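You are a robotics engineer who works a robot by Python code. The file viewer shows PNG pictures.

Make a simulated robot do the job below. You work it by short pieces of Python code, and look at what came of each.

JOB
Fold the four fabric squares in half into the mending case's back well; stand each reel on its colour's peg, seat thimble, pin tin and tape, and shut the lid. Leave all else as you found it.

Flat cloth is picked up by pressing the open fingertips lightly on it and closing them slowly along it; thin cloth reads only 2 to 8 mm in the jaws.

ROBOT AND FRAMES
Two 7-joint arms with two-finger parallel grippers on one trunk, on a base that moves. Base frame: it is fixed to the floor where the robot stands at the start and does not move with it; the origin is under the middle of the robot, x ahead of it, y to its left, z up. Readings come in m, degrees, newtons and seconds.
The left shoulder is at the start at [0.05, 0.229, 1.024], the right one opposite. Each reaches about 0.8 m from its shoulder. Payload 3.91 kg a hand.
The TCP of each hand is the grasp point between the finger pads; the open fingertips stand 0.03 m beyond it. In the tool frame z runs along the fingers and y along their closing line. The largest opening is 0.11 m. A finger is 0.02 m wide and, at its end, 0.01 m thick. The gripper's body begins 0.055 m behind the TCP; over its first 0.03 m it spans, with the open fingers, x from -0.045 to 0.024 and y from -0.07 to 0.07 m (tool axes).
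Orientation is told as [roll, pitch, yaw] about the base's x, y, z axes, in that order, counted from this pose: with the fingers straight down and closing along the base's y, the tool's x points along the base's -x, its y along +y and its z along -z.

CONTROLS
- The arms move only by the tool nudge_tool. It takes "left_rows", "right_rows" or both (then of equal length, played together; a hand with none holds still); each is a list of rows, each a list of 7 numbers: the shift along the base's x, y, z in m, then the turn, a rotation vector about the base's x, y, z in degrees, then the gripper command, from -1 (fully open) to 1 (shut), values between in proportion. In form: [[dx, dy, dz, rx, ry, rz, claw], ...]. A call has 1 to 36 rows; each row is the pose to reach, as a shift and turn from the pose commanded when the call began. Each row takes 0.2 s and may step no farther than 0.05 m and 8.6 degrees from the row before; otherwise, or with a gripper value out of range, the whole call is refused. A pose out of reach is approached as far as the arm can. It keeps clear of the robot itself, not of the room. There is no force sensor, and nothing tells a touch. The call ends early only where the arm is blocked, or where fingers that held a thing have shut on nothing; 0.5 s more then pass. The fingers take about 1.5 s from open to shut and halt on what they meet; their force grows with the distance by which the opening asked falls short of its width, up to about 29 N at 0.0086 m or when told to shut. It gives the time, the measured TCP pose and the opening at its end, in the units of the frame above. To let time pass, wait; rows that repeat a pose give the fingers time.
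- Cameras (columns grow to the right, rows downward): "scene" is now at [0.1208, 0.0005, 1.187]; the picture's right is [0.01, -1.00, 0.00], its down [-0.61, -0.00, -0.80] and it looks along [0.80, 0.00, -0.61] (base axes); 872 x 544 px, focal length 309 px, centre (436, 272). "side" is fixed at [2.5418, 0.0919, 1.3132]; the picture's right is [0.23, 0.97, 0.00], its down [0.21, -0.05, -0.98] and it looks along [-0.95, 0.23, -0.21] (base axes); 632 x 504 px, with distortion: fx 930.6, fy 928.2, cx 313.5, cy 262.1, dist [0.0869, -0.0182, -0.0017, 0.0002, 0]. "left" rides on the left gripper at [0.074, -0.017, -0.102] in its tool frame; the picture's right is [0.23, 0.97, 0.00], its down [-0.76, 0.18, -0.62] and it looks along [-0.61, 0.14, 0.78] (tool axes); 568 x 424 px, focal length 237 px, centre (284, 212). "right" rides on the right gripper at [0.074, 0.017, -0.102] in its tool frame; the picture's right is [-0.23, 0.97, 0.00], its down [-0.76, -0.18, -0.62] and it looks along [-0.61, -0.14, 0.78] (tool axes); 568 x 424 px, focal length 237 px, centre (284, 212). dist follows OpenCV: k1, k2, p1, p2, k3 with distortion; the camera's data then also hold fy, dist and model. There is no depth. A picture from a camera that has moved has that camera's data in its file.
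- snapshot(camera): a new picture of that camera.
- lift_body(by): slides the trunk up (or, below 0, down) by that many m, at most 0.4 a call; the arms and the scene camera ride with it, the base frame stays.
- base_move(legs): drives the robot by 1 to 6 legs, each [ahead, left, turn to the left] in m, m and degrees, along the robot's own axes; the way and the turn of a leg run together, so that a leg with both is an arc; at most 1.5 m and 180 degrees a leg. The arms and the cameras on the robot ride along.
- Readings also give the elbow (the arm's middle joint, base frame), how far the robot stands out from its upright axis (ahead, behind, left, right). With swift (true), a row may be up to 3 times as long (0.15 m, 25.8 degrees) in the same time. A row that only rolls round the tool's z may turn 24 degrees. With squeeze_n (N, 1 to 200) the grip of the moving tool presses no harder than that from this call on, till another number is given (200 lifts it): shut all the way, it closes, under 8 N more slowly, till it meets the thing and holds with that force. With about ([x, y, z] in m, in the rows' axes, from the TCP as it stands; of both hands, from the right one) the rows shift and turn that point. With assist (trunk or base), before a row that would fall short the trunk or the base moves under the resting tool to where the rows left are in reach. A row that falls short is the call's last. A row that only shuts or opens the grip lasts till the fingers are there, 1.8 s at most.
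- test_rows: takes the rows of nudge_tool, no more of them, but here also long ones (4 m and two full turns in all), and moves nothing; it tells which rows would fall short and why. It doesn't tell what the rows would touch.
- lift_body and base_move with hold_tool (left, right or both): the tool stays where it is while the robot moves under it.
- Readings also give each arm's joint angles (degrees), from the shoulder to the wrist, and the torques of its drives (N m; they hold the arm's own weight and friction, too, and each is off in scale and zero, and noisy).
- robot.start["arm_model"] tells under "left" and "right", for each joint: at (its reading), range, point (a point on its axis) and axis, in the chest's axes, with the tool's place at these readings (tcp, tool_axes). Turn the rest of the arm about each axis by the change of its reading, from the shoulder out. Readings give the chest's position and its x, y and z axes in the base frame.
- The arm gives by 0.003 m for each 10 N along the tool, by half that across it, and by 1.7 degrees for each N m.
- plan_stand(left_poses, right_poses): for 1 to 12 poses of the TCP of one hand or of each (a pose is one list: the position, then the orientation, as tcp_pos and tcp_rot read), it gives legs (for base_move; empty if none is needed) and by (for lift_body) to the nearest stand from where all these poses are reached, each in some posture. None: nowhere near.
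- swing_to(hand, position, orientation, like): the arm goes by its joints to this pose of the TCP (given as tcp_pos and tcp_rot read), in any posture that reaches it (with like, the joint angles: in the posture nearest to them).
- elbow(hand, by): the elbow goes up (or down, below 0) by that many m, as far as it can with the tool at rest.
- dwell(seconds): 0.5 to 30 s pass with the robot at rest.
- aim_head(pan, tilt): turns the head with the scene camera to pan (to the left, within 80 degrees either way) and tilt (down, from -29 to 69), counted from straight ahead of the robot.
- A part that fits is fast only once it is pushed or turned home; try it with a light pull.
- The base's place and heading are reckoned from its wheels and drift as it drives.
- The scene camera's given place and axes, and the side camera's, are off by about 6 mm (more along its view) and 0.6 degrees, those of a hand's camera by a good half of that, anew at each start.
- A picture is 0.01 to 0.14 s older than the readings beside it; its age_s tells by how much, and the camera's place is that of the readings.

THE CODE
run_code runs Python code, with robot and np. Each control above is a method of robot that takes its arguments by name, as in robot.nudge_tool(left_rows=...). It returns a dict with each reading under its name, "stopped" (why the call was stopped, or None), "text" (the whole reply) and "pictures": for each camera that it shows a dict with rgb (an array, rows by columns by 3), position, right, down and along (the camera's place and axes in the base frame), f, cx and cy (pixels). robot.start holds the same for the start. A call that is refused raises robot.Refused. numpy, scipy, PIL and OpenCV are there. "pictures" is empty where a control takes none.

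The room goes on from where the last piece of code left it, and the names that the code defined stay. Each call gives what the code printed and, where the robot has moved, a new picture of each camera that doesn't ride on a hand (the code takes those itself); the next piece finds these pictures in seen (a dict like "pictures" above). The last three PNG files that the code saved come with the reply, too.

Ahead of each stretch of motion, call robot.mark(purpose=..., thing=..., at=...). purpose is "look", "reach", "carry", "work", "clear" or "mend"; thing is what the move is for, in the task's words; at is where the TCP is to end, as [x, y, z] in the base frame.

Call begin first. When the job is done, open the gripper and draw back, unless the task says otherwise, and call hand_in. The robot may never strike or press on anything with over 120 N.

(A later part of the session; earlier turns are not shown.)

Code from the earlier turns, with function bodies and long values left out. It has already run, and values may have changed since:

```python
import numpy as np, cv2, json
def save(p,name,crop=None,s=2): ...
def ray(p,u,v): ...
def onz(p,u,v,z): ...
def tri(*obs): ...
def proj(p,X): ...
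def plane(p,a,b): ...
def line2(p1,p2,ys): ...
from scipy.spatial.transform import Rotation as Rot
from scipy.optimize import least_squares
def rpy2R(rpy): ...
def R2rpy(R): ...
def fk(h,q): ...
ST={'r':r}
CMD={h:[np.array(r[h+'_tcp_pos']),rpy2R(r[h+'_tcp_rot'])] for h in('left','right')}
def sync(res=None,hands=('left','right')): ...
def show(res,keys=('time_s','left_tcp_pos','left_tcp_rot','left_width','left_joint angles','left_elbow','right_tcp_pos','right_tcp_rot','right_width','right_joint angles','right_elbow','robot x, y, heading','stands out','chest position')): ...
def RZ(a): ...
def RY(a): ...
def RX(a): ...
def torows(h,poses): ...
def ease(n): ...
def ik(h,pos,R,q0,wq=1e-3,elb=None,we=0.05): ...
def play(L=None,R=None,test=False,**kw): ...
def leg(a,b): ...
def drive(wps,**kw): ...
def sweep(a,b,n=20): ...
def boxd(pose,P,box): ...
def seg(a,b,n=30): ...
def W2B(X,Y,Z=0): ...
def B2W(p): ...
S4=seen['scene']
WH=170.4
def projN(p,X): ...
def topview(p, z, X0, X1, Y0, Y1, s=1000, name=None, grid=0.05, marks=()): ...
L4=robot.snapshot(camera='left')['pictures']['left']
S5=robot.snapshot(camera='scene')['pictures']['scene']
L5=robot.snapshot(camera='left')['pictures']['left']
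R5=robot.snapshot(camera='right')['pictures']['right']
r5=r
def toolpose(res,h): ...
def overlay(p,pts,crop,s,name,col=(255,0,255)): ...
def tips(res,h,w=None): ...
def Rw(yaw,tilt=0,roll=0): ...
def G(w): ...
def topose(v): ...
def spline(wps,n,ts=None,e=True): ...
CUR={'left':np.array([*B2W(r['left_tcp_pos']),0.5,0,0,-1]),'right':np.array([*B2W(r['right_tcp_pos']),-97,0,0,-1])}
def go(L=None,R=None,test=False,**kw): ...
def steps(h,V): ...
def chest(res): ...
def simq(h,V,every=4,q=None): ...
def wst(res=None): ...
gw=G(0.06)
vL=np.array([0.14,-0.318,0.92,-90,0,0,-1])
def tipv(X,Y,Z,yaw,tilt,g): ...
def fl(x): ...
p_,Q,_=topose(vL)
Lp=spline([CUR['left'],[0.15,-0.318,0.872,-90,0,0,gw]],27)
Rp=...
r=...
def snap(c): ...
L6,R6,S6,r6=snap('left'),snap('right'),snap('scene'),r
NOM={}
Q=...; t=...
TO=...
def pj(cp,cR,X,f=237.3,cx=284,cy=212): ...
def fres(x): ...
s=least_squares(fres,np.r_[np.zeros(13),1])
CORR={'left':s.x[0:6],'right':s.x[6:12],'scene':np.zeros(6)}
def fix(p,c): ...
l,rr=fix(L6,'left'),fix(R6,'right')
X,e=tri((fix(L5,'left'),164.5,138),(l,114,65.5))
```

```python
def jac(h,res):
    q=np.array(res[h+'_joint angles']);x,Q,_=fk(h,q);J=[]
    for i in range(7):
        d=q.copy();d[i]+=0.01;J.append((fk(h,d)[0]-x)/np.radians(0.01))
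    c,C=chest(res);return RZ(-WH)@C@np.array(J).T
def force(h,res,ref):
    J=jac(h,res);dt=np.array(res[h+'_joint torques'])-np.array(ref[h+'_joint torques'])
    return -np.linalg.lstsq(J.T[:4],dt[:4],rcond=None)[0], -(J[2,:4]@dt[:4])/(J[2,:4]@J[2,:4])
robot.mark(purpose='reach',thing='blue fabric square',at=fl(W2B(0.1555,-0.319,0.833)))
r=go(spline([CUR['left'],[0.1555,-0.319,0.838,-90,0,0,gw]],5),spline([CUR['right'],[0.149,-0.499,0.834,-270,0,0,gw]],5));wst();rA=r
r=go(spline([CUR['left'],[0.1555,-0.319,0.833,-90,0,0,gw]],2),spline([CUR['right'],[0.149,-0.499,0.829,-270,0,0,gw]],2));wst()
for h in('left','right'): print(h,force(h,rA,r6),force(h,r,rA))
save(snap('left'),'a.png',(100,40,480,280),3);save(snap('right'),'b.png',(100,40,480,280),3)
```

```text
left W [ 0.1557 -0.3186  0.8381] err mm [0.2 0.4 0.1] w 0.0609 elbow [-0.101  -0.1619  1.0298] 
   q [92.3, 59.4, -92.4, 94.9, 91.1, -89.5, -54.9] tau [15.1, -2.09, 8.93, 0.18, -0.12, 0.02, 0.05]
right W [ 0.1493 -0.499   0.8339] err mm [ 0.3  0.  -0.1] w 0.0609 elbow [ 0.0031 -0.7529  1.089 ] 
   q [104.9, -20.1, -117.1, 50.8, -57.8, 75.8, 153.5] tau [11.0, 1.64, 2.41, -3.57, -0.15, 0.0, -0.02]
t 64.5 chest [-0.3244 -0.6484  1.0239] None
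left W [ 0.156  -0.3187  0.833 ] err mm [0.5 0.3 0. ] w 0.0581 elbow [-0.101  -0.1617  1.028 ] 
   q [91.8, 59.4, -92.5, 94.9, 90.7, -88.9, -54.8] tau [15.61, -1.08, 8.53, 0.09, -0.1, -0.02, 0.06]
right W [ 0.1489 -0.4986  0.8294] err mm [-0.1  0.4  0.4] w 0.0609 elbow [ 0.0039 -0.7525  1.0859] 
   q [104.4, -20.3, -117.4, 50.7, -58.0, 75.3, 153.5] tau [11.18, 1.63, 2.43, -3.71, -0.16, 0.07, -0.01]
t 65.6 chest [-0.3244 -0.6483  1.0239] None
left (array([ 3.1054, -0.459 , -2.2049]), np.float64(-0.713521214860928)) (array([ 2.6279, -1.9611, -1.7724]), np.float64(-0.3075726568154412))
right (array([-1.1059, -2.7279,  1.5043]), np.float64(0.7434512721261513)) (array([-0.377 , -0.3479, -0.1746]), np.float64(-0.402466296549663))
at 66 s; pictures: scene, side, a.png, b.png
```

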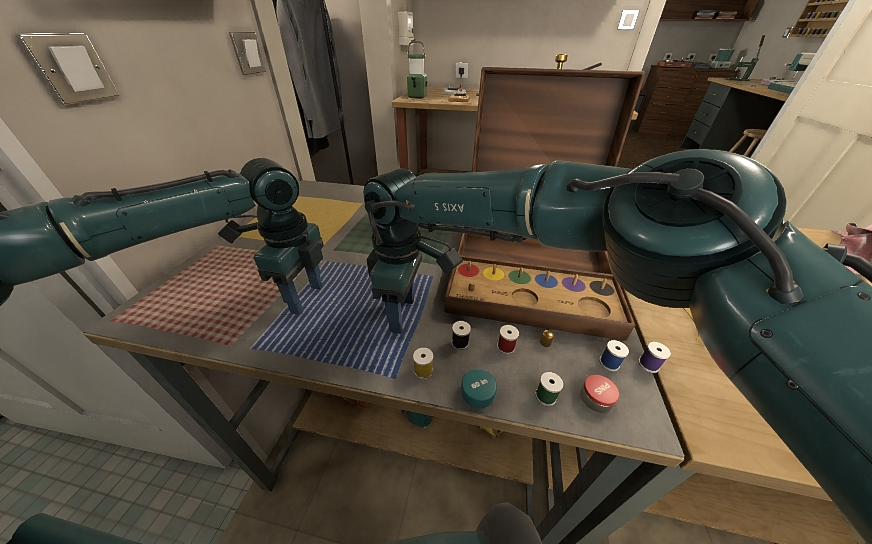

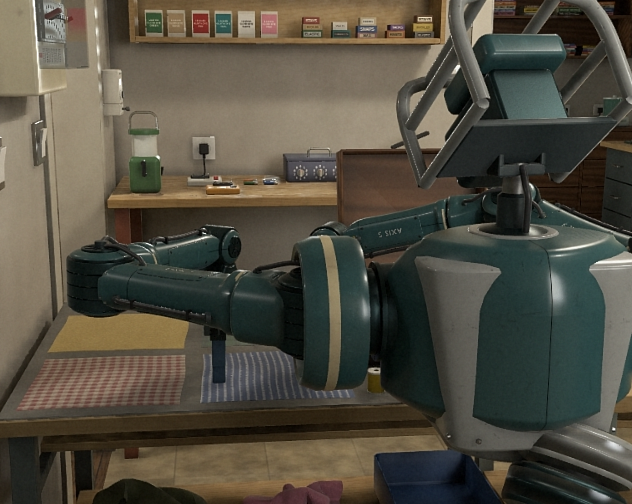

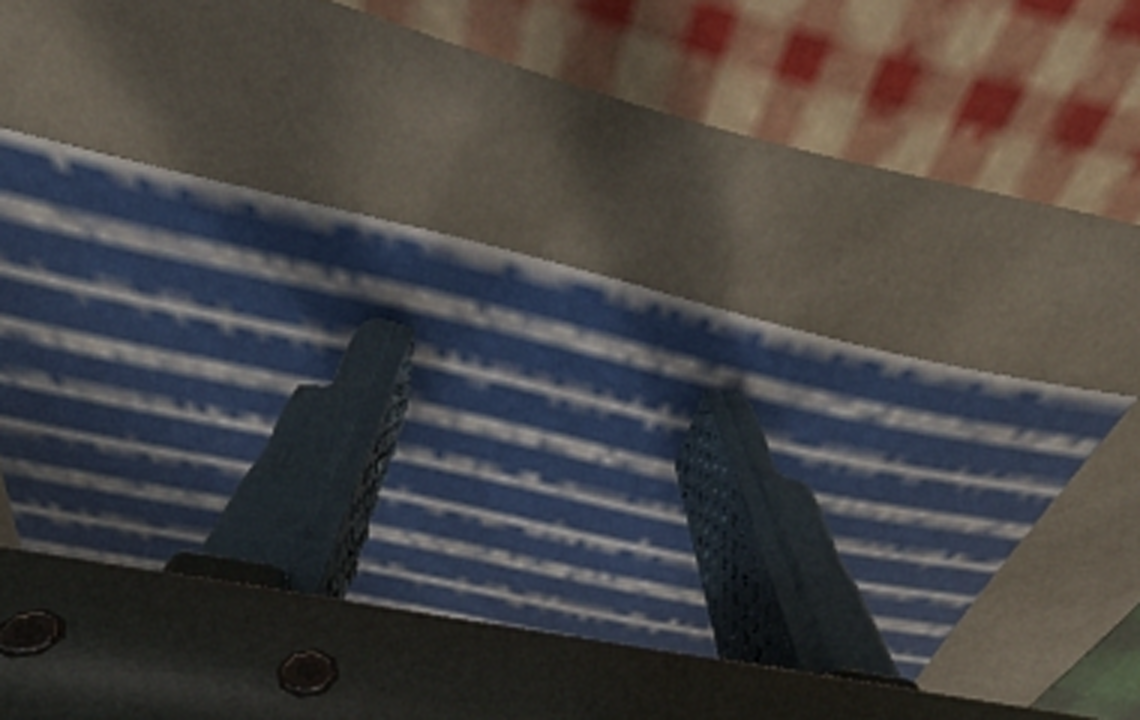

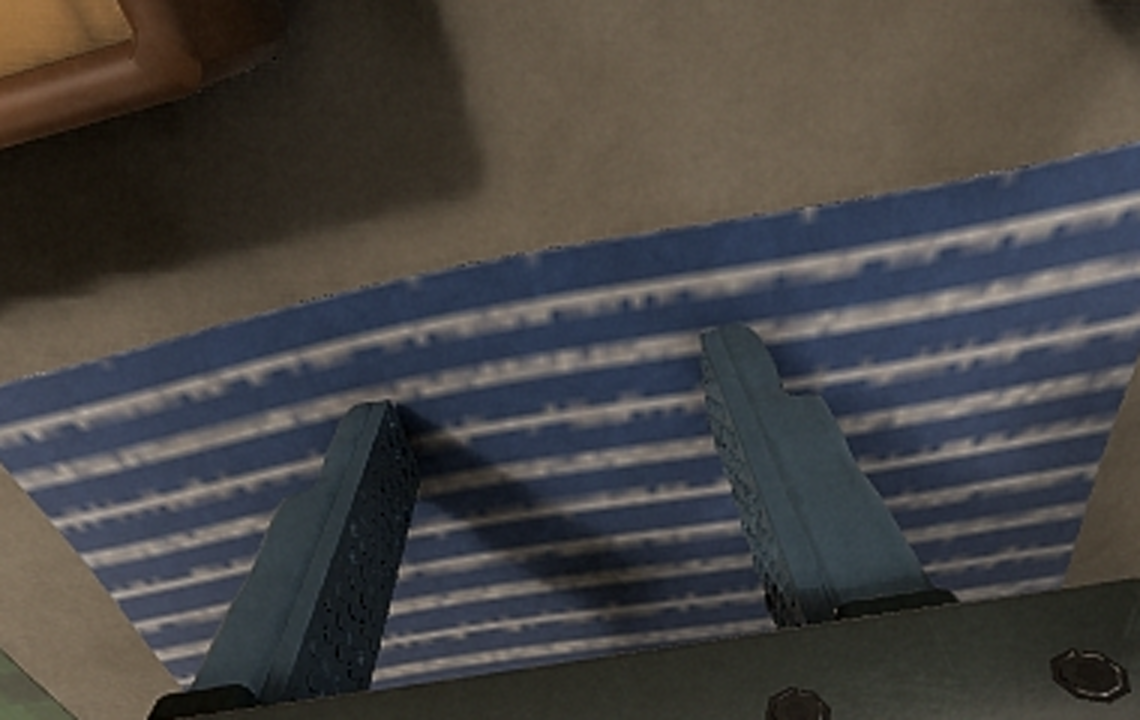

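```python
L7,R7,r7=snap('left'),snap('right'),r
def ncc(a,b):
    a=a-a.mean();b=b-b.mean();return float((a*b).sum()/np.sqrt((a*a).sum()*(b*b).sum()))
def gray(im): return cv2.GaussianBlur(im.astype(np.float32).mean(2),(0,0),0.8)
def zscan(pa,pb,box,zs):
    sc=[]
    for z in zs:
        A=gray(topview(pa,z,*box,s=1000,grid=0));B=gray(topview(pb,z,*box,s=1000,grid=0));sc.append(ncc(A,B))
    i=int(np.argmax(sc));return zs[i],round(sc[i],3)
zs=np.arange(0.79,0.815,0.00025)
for box in[(0.025,0.09,-0.34,-0.28),(0.22,0.285,-0.34,-0.28),(0.03,0.28,-0.305,-0.27)]: print('L',zscan(fix(L6,'left'),fix(L7,'left'),box,zs))
for box in[(0.025,0.09,-0.535,-0.47),(0.21,0.275,-0.54,-0.47),(0.03,0.28,-0.535,-0.512)]: print('R',zscan(fix(R6,'right'),fix(R7,'right'),box,zs))
```

```text
L (np.float64(0.8014999999999988), 0.962)
L (np.float64(0.799499999999999), 0.961)
L (np.float64(0.799749999999999), 0.856)
R (np.float64(0.8004999999999989), 0.92)
R (np.float64(0.8042499999999985), 0.93)
R (np.float64(0.8037499999999985), 0.972)
at 66 s; pictures: none, as the robot has not moved
```

```python
r=go(spline([CUR['left'],[0.1555,-0.319,0.830,-90,0,0,G(0.058)]],2),spline([CUR['right'],[0.149,-0.499,0.826,-270,0,0,G(0.058)]],2));wst()
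for h in('left','right'): print(h,force(h,r,r7))
r8=r
save(snap('left'),'a.png',(180,100,400,240),5);save(snap('right'),'b.png',(180,100,400,240),5)
```

```text
left W [ 0.1559 -0.3188  0.8328] err mm [0.4 0.2 2.8] w 0.0581 elbow [-0.101  -0.1617  1.028 ] 
   q [91.6, 59.4, -92.5, 94.8, 90.6, -88.7, -54.8] tau [11.54, -1.69, 6.97, -0.22, -0.09, 0.28, 0.01]
right W [ 0.1489 -0.4984  0.8282] err mm [-0.1  0.6  2.2] w 0.0581 elbow [ 0.0041 -0.7526  1.0849] 
   q [104.3, -20.3, -117.5, 50.8, -58.1, 75.1, 153.6] tau [9.62, 1.16, 1.6, -2.94, -0.19, -0.08, 0.02]
t 66.2 chest [-0.3252 -0.6484  1.024 ] None
left (array([-3.8725,  1.0476,  9.7433]), np.float64(7.788468906615561))
right (array([0.7136, 0.5467, 3.5026]), np.float64(3.927987297758317))
at 66 s; pictures: scene, side, a.png, b.png
```

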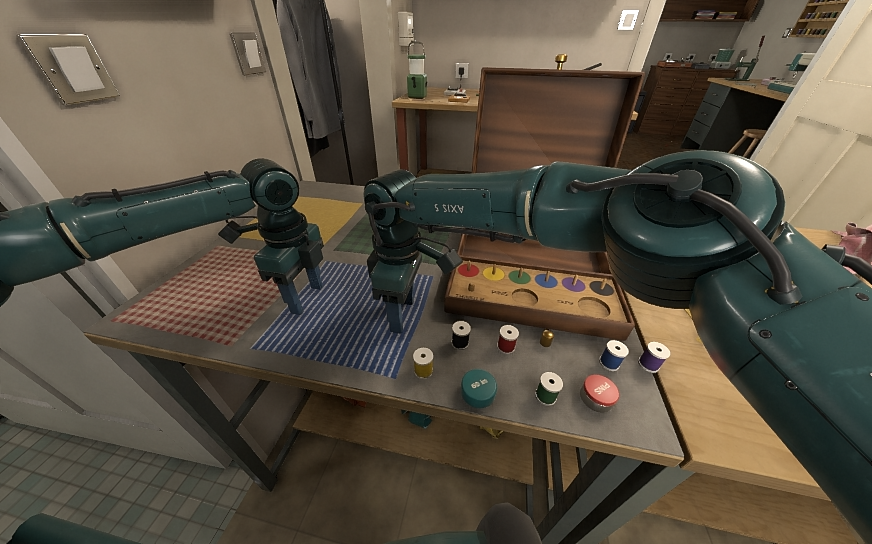

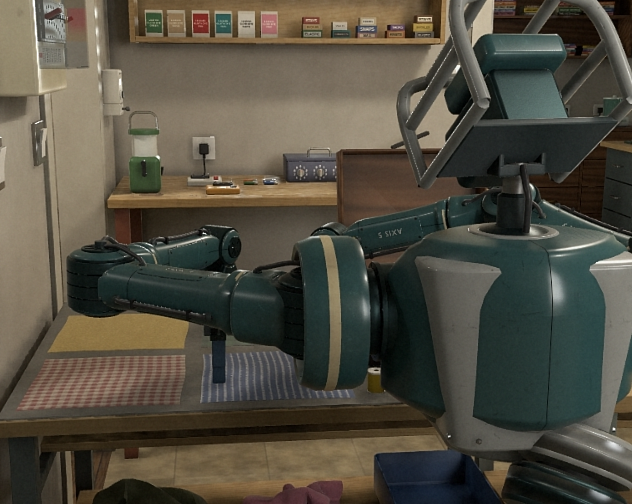

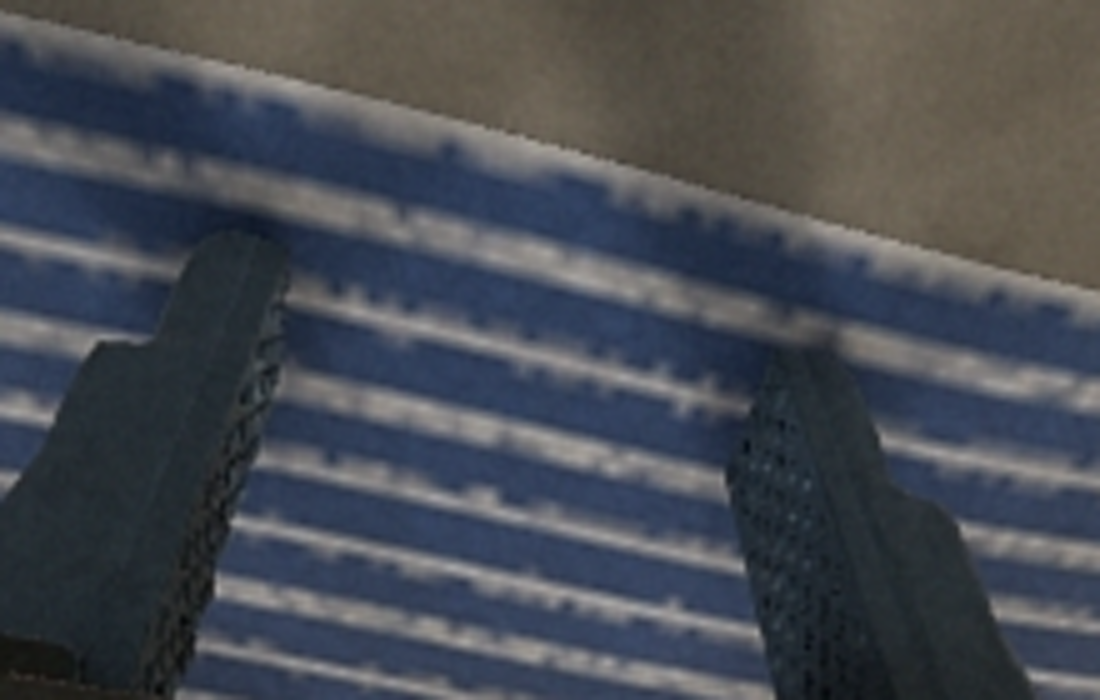

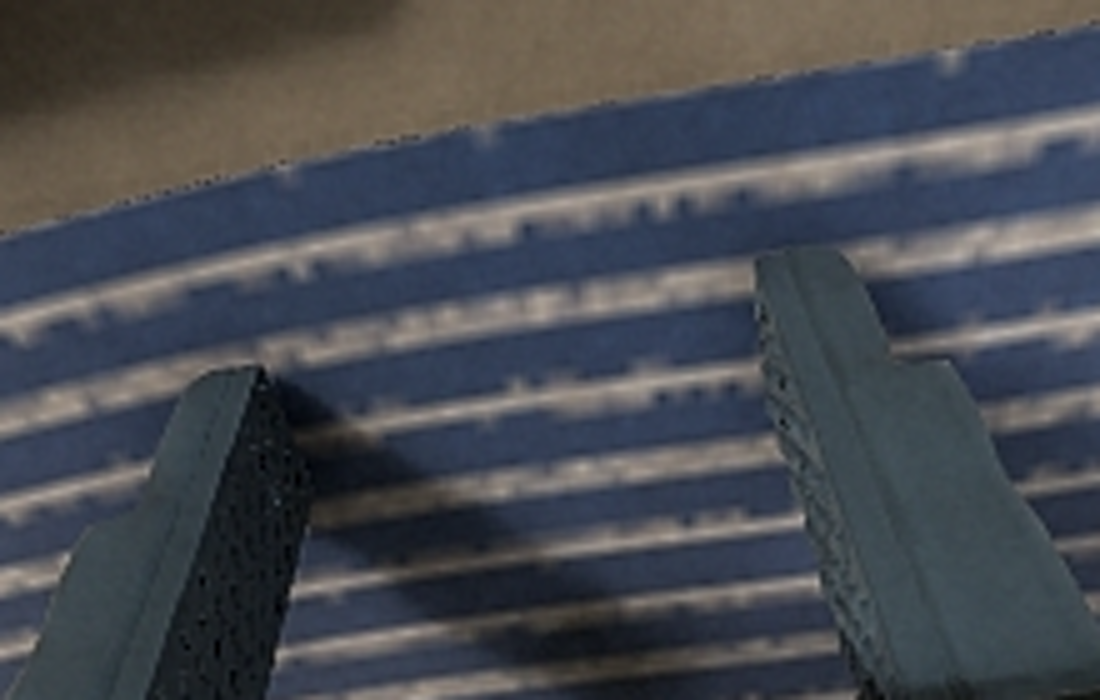

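```python
def closing(h,w0,n=9):
    out=[]
    for w in list(np.linspace(w0,0.016,n+1)[1:])+[0]:
        v=CUR[h].copy();v[6]=G(w);out.append(v)
    return out
robot.mark(purpose='work',thing='blue fabric square (pinch its middle line)',at=fl(W2B(*CUR['left'][:3])))
r=go(closing('left',0.058),closing('right',0.058));wst()
for h in('left','right'): print(h,force(h,r,r7))
save(snap('left'),'a.png',(60,20,500,300),3);save(snap('right'),'b.png',(60,20,500,300),3);save(snap('scene'),'c.png',(220,220,480,390),5)
```

```text
left W [ 0.1555 -0.3192  0.8329] err mm [ 0.  -0.2  2.9] w 0.002 elbow [-0.101  -0.1617  1.028 ] 
   q [91.5, 59.5, -92.2, 95.1, 90.5, -88.7, -54.7] tau [11.92, -0.97, 6.35, -0.31, -0.28, -0.06, 0.04]
right W [ 0.1483 -0.498   0.8282] err mm [-0.7  1.   2.2] w 0.0022 elbow [ 0.0038 -0.7528  1.0861] 
   q [104.4, -20.3, -117.5, 51.0, -58.2, 74.9, 153.7] tau [9.81, 2.32, 1.3, -3.34, -0.34, 0.14, 0.0]
t 70.9 chest [-0.3253 -0.6485  1.0238] None
left (array([-1.9656, -0.458 ,  8.7851]), np.float64(7.910662822098811))
right (array([-0.2576,  2.1864,  3.1485]), np.float64(3.1564097625588707))
at 71 s; pictures: scene, side, a.png, b.png, c.png
```

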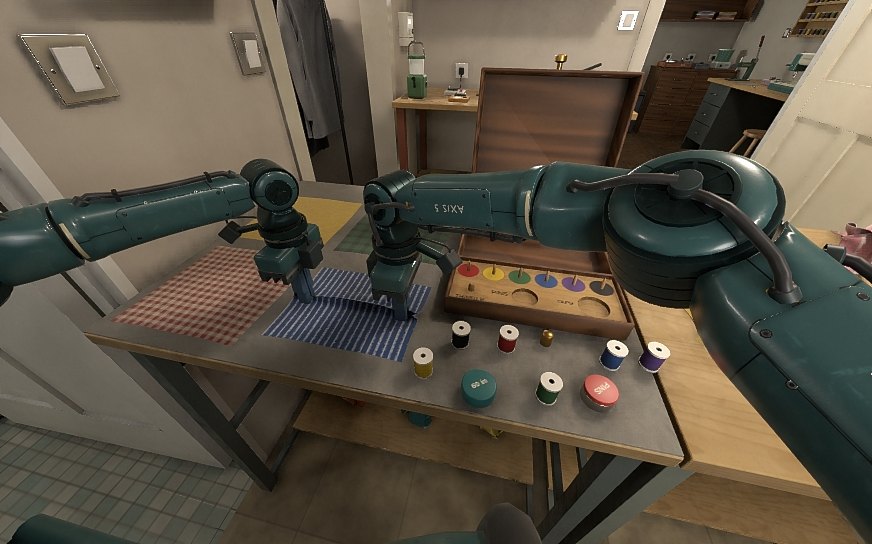

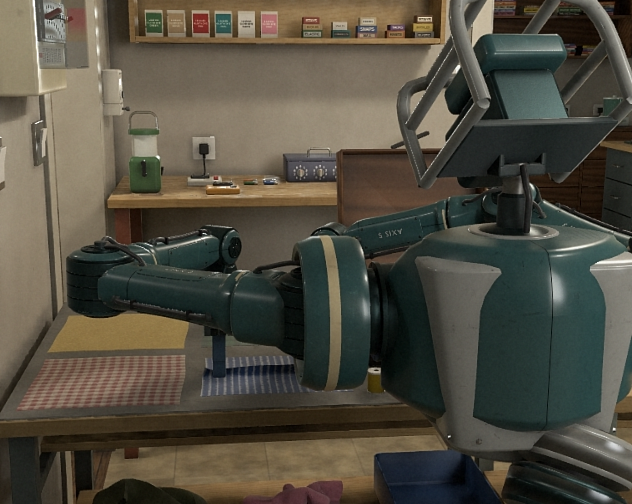

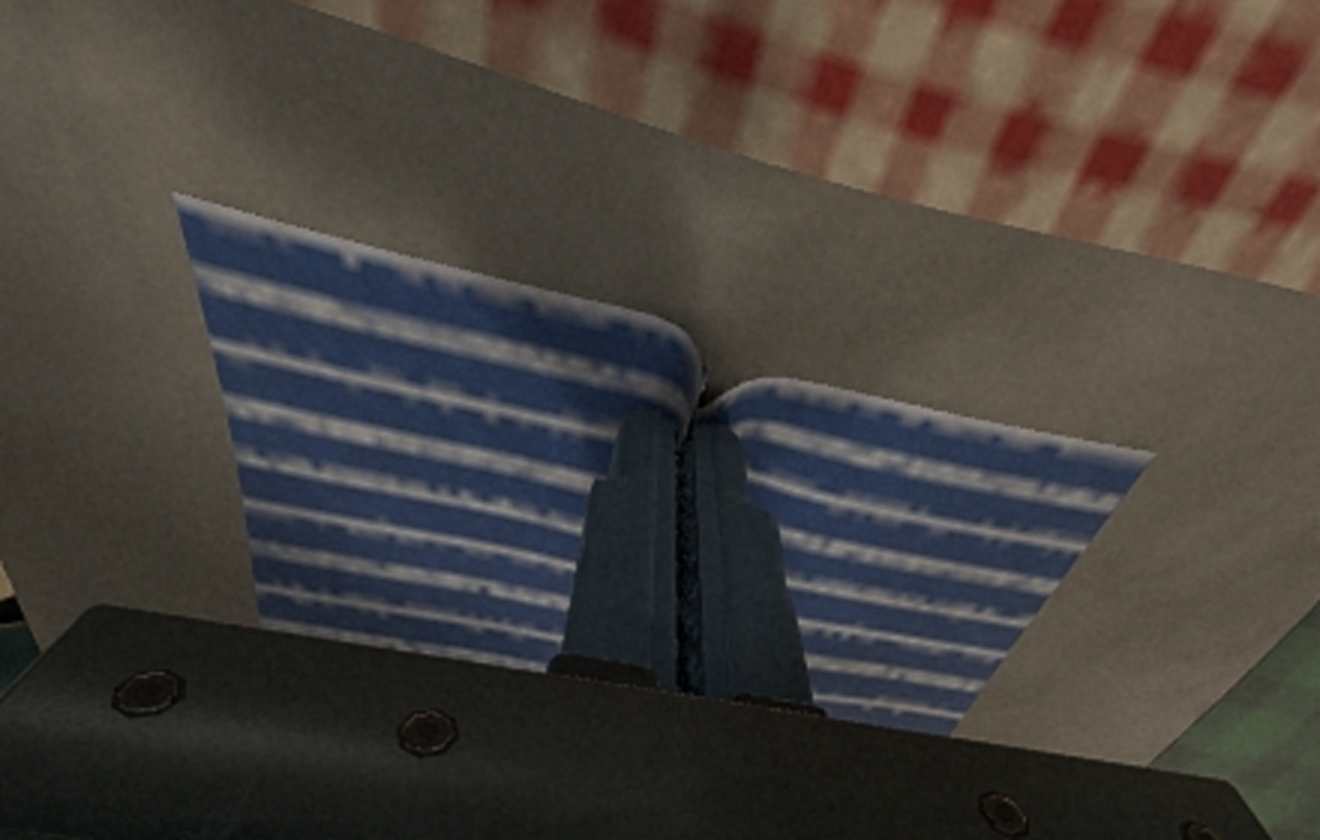

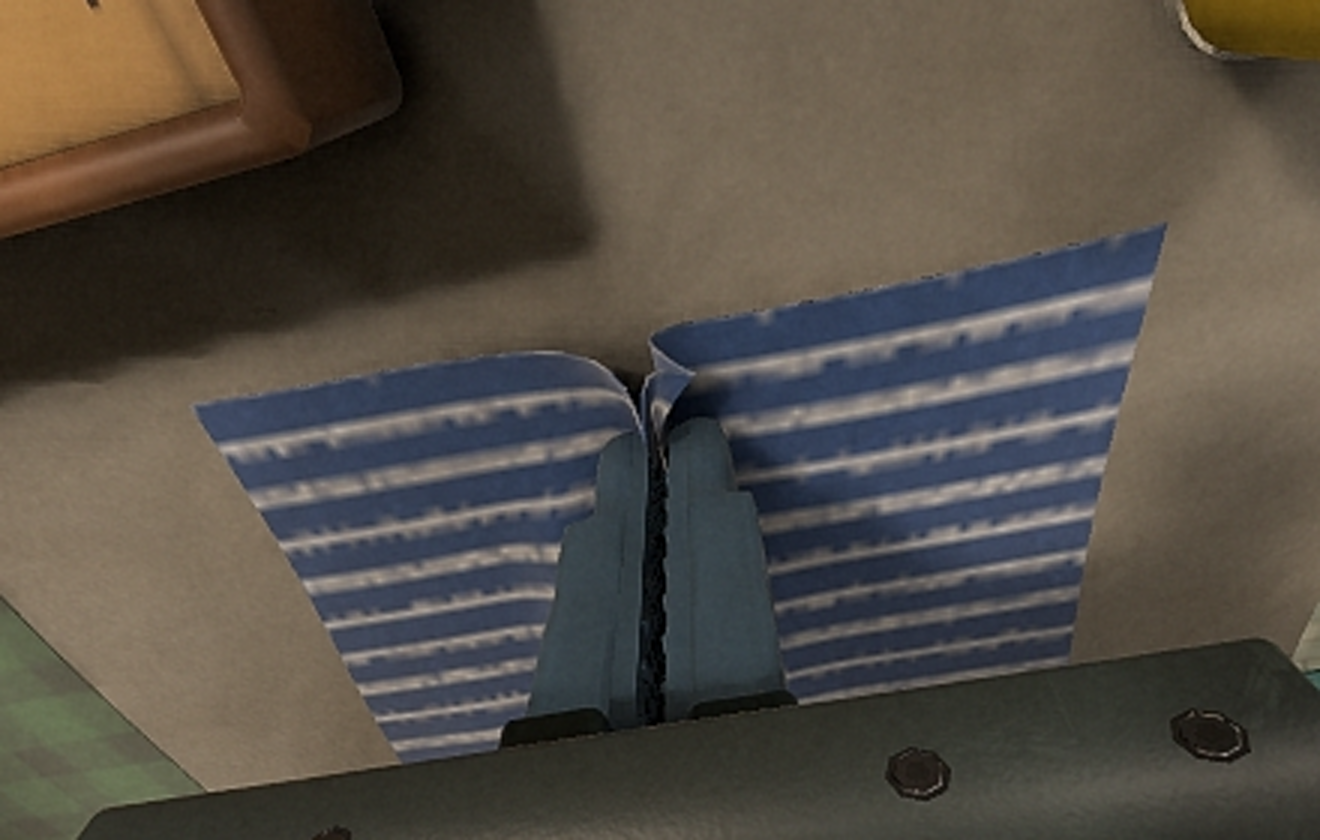

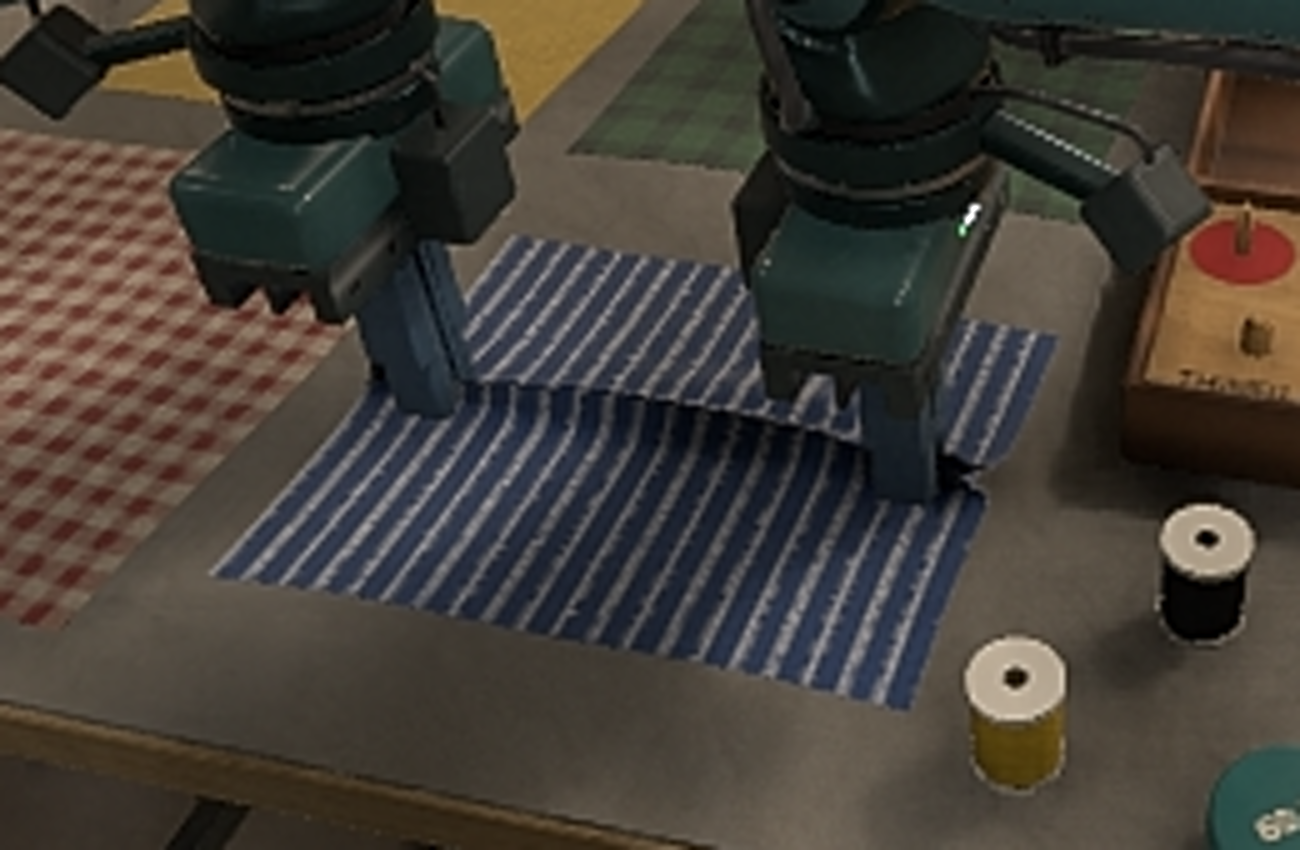

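```python
l,rr=fix(snap('left'),'left'),fix(snap('right'),'right')
print(B2W(onz(l,60+173/3,20+191/3,0.8028)),B2W(onz(l,60+1156/3,20+455/3,0.8028)))
print(B2W(onz(rr,60+1167/3,20+222/3,0.7985)),B2W(onz(rr,60+194/3,20+405/3,0.7985)))
topview(S5,0.84,0.13,0.53,-0.92,-0.5,2500,'a.png',grid=0.025)
topview(S4,0.84,0.13,0.53,-0.92,-0.5,2500,'b.png',grid=0.025)
for n,A,B in [('FLtop',(310+284/5,190+410/5),(446.5,298.5)),('FRtop',(310+1100/5,190+497/5),(635,325)),]:
    X,e=tri((S4,*A),(S5,*B));print(n,B2W(X),e)
save(S5,'c.png',(430,195,670,345),5.5)
```

```text
[ 0.0633 -0.2886  0.8028] [ 0.2529 -0.2958  0.8028]
[ 0.0577 -0.5264  0.7985] [ 0.235  -0.5334  0.7985]
FLtop [ 0.1639 -0.5687  0.8402] [0.0013, 0.0013]
FRtop [ 0.1726 -0.8597  0.8332] [0.0011, 0.0011]
at 71 s; pictures: a.png, b.png, c.png
```

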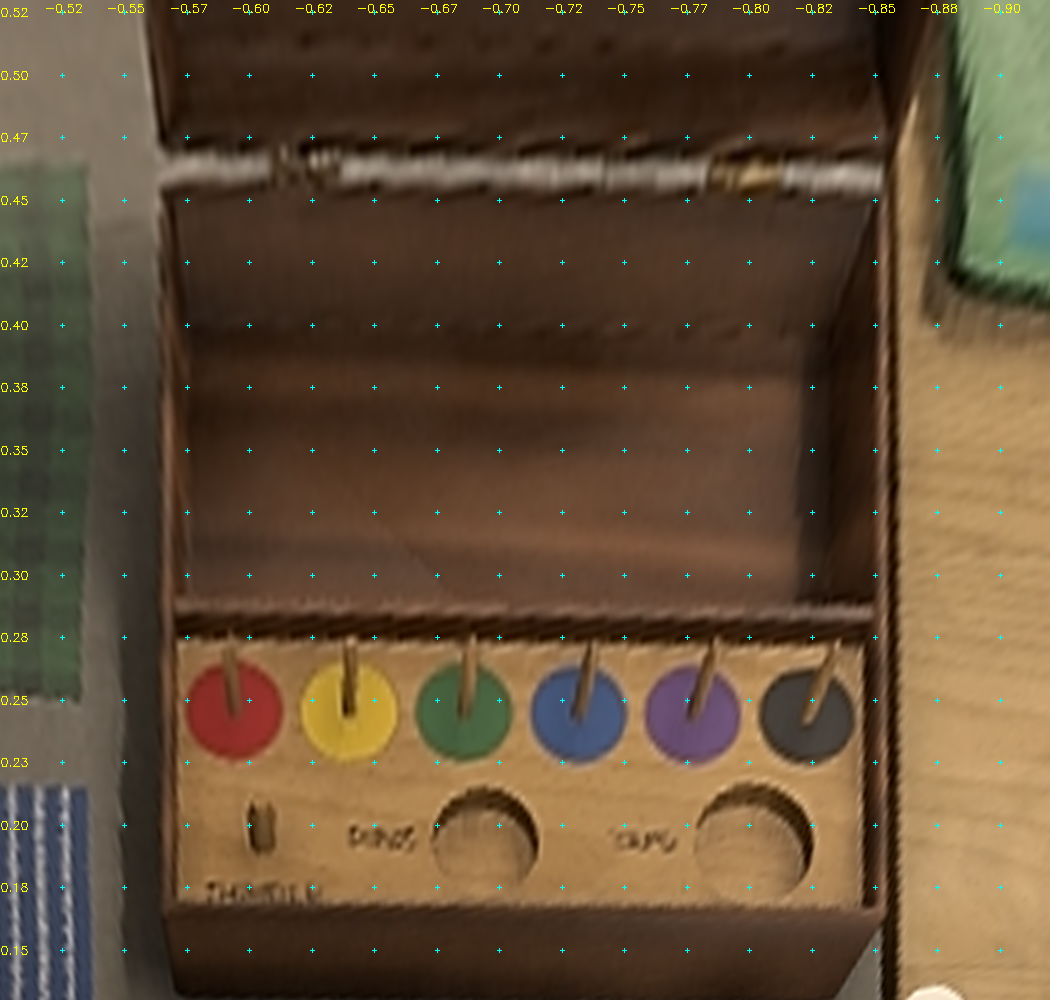

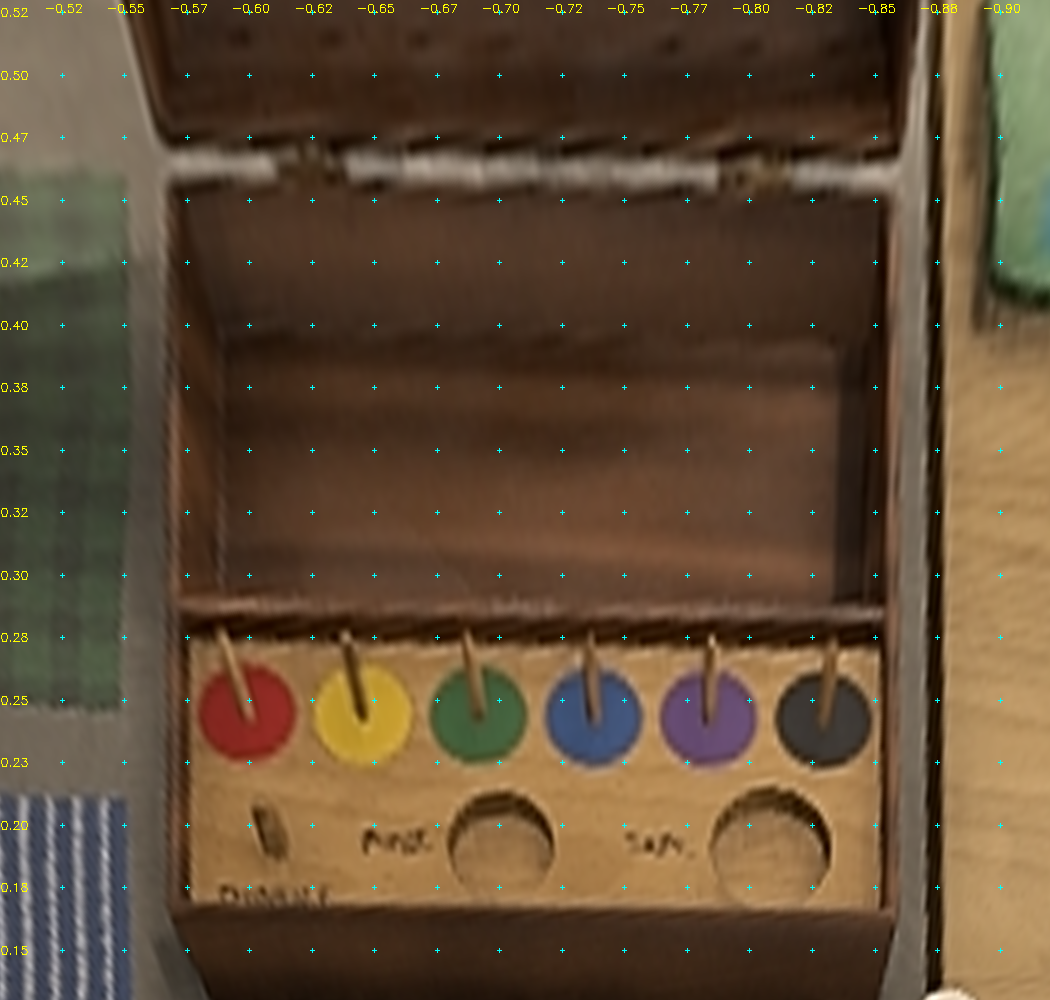

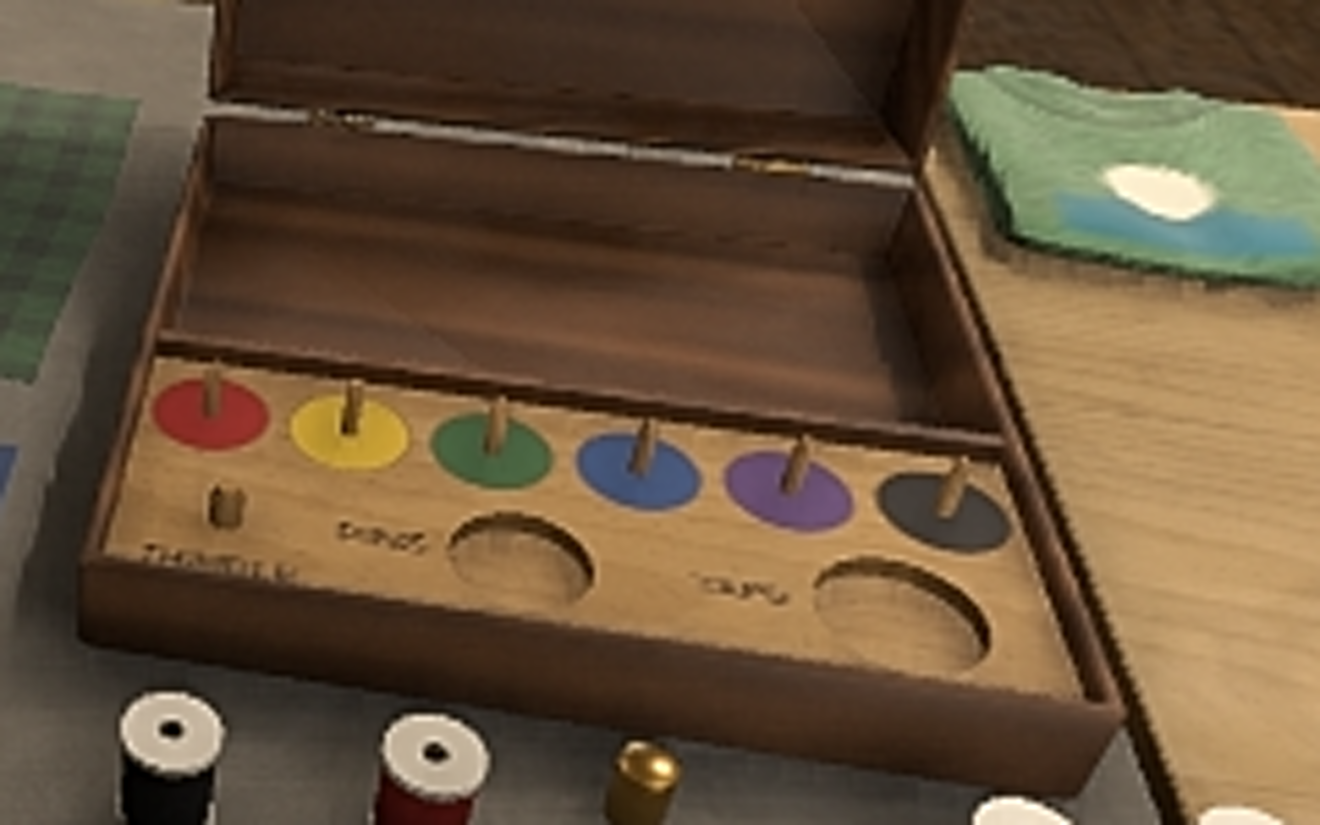

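```python
def both(wps,n,ts=None,e=True,dl=(0.004,0.003),half=0.089):
    # wps: tipX, centreY, tipZ, tilt, claw
    Lw=[CUR['left']]+[tipv(x+dl[0],y+half,z+dl[1],-90,t,g) for x,y,z,t,g in wps]
    Rw_=[CUR['right']]+[tipv(x,y-half,z,-270,t,g) for x,y,z,t,g in wps]
    return spline(Lw,n,ts,e),spline(Rw_,n,ts,e)
Lp,Rp=both([(0.152,-0.41,0.90,0,1),(0.21,-0.50,0.975,14,1),(0.34,-0.68,0.985,36,1),(0.425,-0.716,0.95,46,1)],28,ts=[0,6,11,18,23])
print(steps('left',Lp),steps('right',Rp));t=go(Lp,Rp,test=True)
if 'every row' in t['text']:
    robot.mark(purpose='carry',thing='blue fabric square',at=fl(W2B(*Lp[-1][:3])))
    r=go(Lp,Rp);wst()
    save(snap('left'),'a.png');save(snap('right'),'b.png');save(snap('scene'),'c.png',(400,120,680,340),4.5)
```

```text
(np.float64(0.036), np.float64(3.69)) (np.float64(0.036), np.float64(3.69))
every row is in reach
left W [ 0.4071 -0.6268  0.9734] err mm [-0.3  0.2 -0.4] w 0.002 elbow [ 0.0306 -0.448   1.07  ] 
   q [98.6, -1.9, -90.4, 38.5, 63.9, -62.1, -43.2] tau [23.75, 0.89, 5.13, -1.01, -0.81, 0.31, 0.02]
right W [ 0.4036 -0.8048  0.9708] err mm [ 0.1  0.2 -0. ] w 0.0022 elbow [ 0.0046 -0.9482  1.1401] 
   q [114.9, 16.4, -125.9, 59.0, -88.0, 44.0, 138.3] tau [12.91, 0.83, 2.57, -5.42, -0.55, -0.27, -0.06]
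t 77.6 chest [-0.3247 -0.6481  1.0242] None
at 78 s; pictures: scene, side, a.png, b.png, c.png
```

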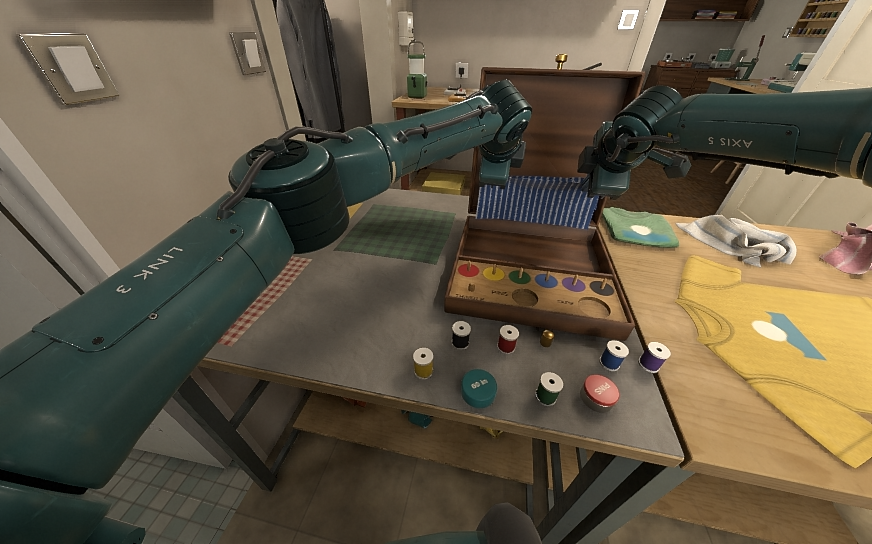

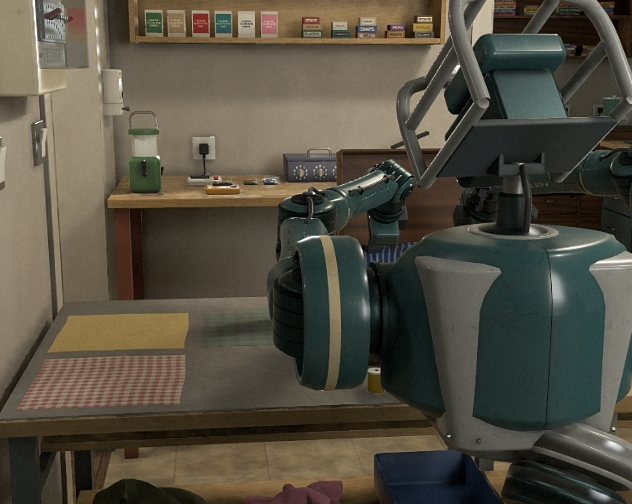

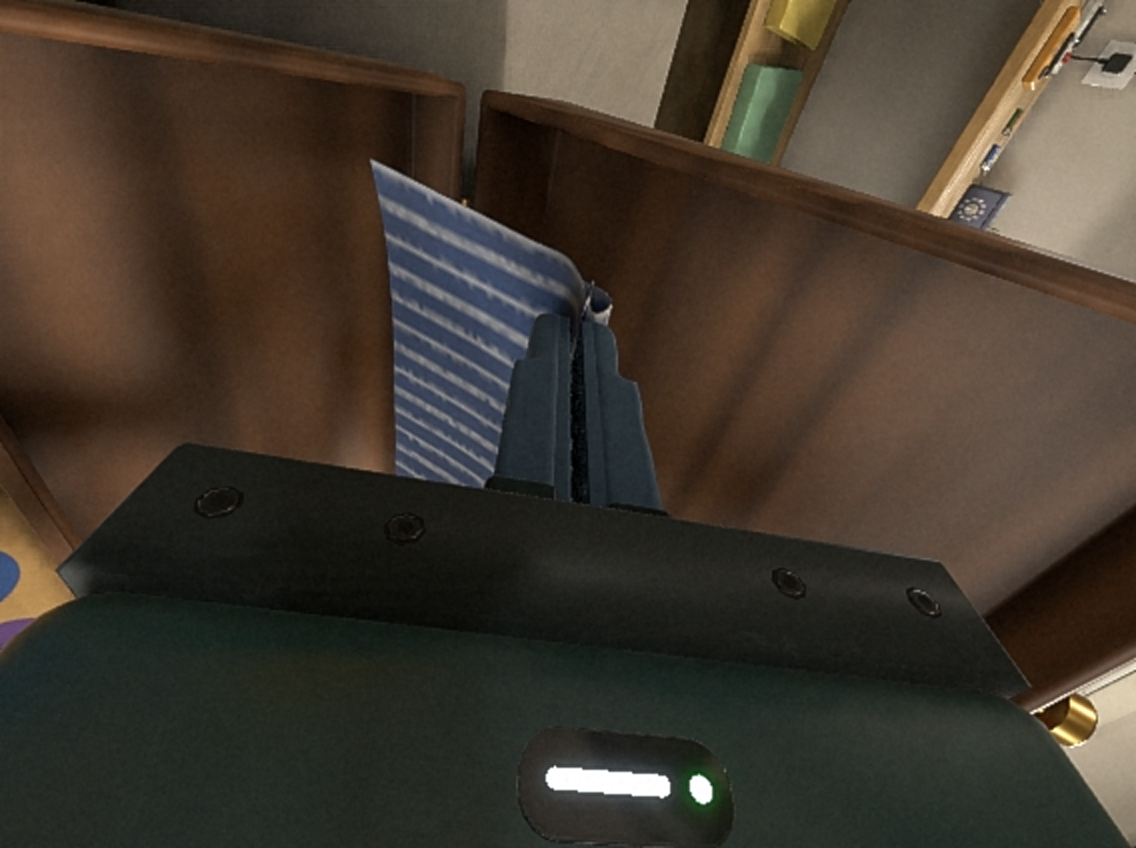

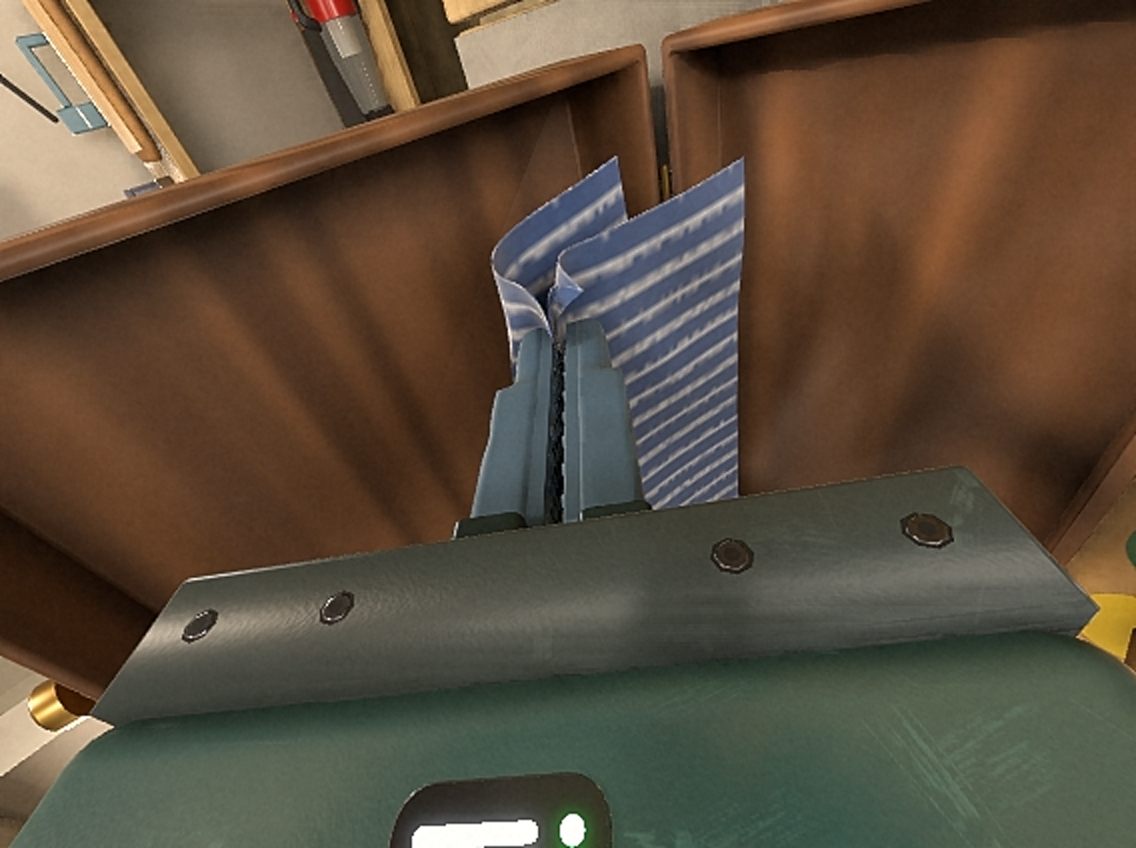

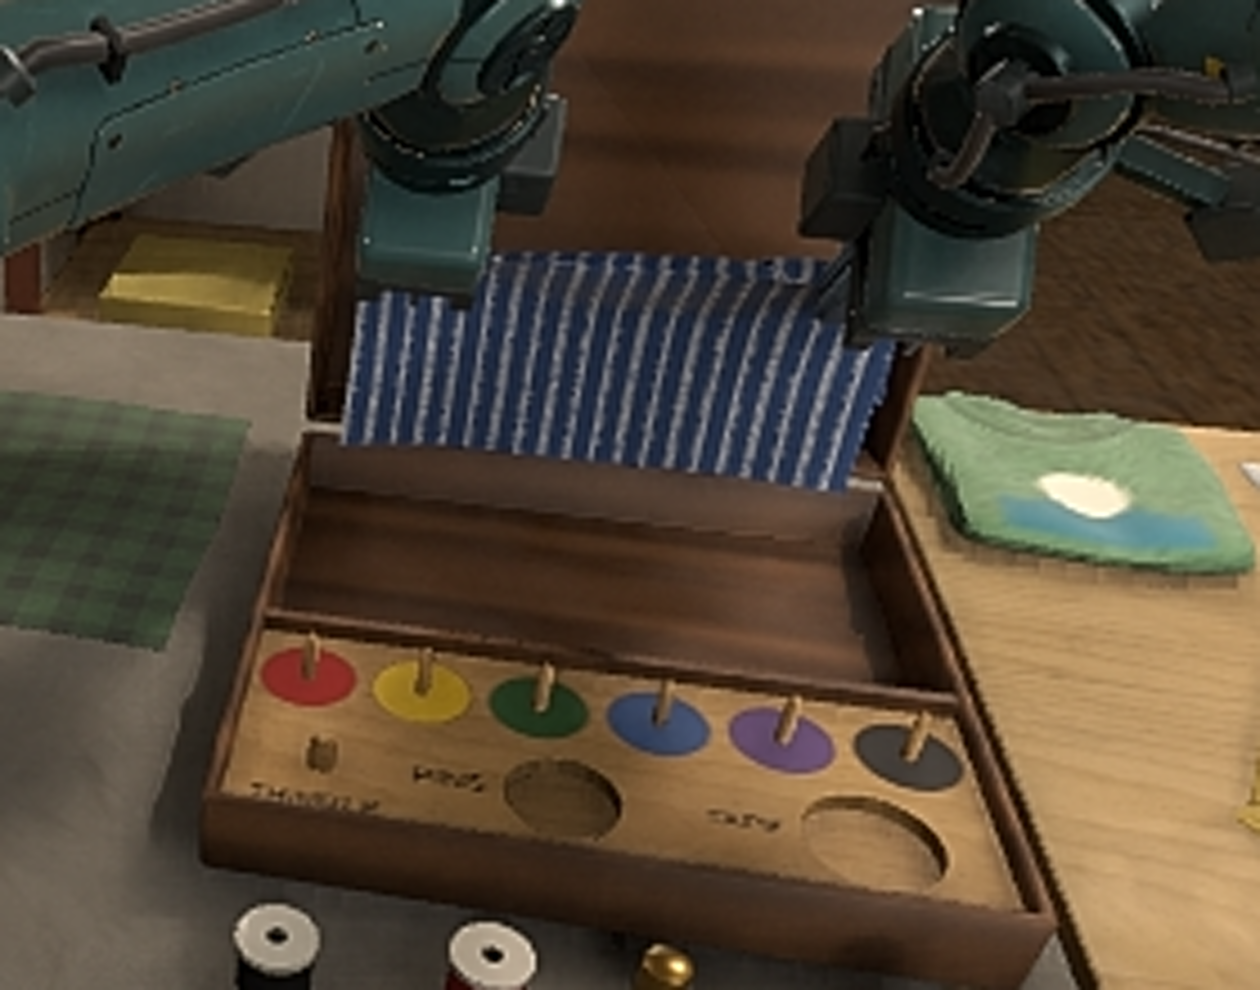

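```python
L9,R9,S9,r9=snap('left'),snap('right'),snap('scene'),r
l,rr=fix(L9,'left'),fix(R9,'right')
def onY(p,u,v,Y):
    o,d=ray(p,u,v);o=B2W(o);d=RZ(-WH)@d;return o+d*(Y-o[1])/d[1]
print('L corner',onY(l,185.5,79.5,-0.597),B2W(tri((l,185.5,79.5),(S9,400+342/4.5,120+443/4.5))[0]))
print('R near',onY(rr,372.5,78,-0.836),'R far',onY(rr,308.5,78,-0.838),B2W(tri((rr,372.5,78),(S9,400+843/4.5,120+490/4.5))[0]))
for z in(0.835,0.84):
  print('case back L',B2W(onz(l,232,43,z)),B2W(onz(l,5,5,z)),'R',B2W(onz(rr,333,19,z)),B2W(onz(rr,440,0,z)))
print('floor back L',B2W(onz(l,206,60,0.808)),B2W(onz(rr,359,50,0.805)))
```

```text
L corner [ 0.407  -0.597   0.8722] [ 0.4088 -0.5934  0.8637]
R near [ 0.4182 -0.836   0.8617] R far [ 0.4772 -0.838   0.8614] [ 0.4287 -0.8293  0.8489]
case back L [ 0.4686 -0.5776  0.835 ] [ 0.338  -0.5781  0.835 ] R [ 0.4677 -0.872   0.835 ] [ 0.3917 -0.8685  0.835 ]
case back L [ 0.4648 -0.577   0.84  ] [ 0.3376 -0.5775  0.84  ] R [ 0.4639 -0.8722  0.84  ] [ 0.3899 -0.8687  0.84  ]
floor back L [ 0.4616 -0.5969  0.808 ] [ 0.4649 -0.8447  0.805 ]
at 78 s; pictures: none, as the robot has not moved
```

```python
Yw=-0.722
Lp,Rp=both([(0.403,Yw,0.93,45,1),(0.412,Yw,0.91,46,1),(0.445,Yw,0.899,51,1),(0.432,Yw,0.882,47,1),(0.347,Yw,0.816,19,1)],24,ts=[0,3,5.5,9,12,24],e=False)
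print(steps('left',Lp),steps('right',Rp));t=go(Lp,Rp,test=True)
if 'every row' in t['text']:
    robot.mark(purpose='work',thing='blue fabric square (lay it folded in the well)',at=fl(W2B(*Lp[-1][:3])))
    r=go(Lp,Rp);wst()
    save(snap('left'),'a.png');save(snap('right'),'b.png');save(snap('scene'),'c.png',(400,120,680,340),4.5)
```

```text
(np.float64(0.0132), np.float64(3.06)) (np.float64(0.0132), np.float64(3.06))
every row is in reach
left W [ 0.341  -0.6326  0.8475] err mm [-0.3  0.4  0.1] w 0.002 elbow [ 0.0325 -0.4598  1.022 ] 
   q [89.2, -3.9, -86.8, 35.2, 74.8, -76.4, -49.9] tau [22.97, -0.15, 4.69, -0.29, -0.54, 0.07, 0.02]
right W [ 0.3371 -0.8108  0.8448] err mm [-0.1  0.2  0.4] w 0.0022 elbow [ 0.02   -0.9609  1.0801] 
   q [102.3, 19.1, -116.4, 58.2, -80.1, 62.2, 128.1] tau [13.22, -0.12, 2.73, -3.35, -0.48, -0.07, -0.02]
t 83.4 chest [-0.3248 -0.6481  1.0245] None
at 83 s; pictures: scene, side, a.png, b.png, c.png
```

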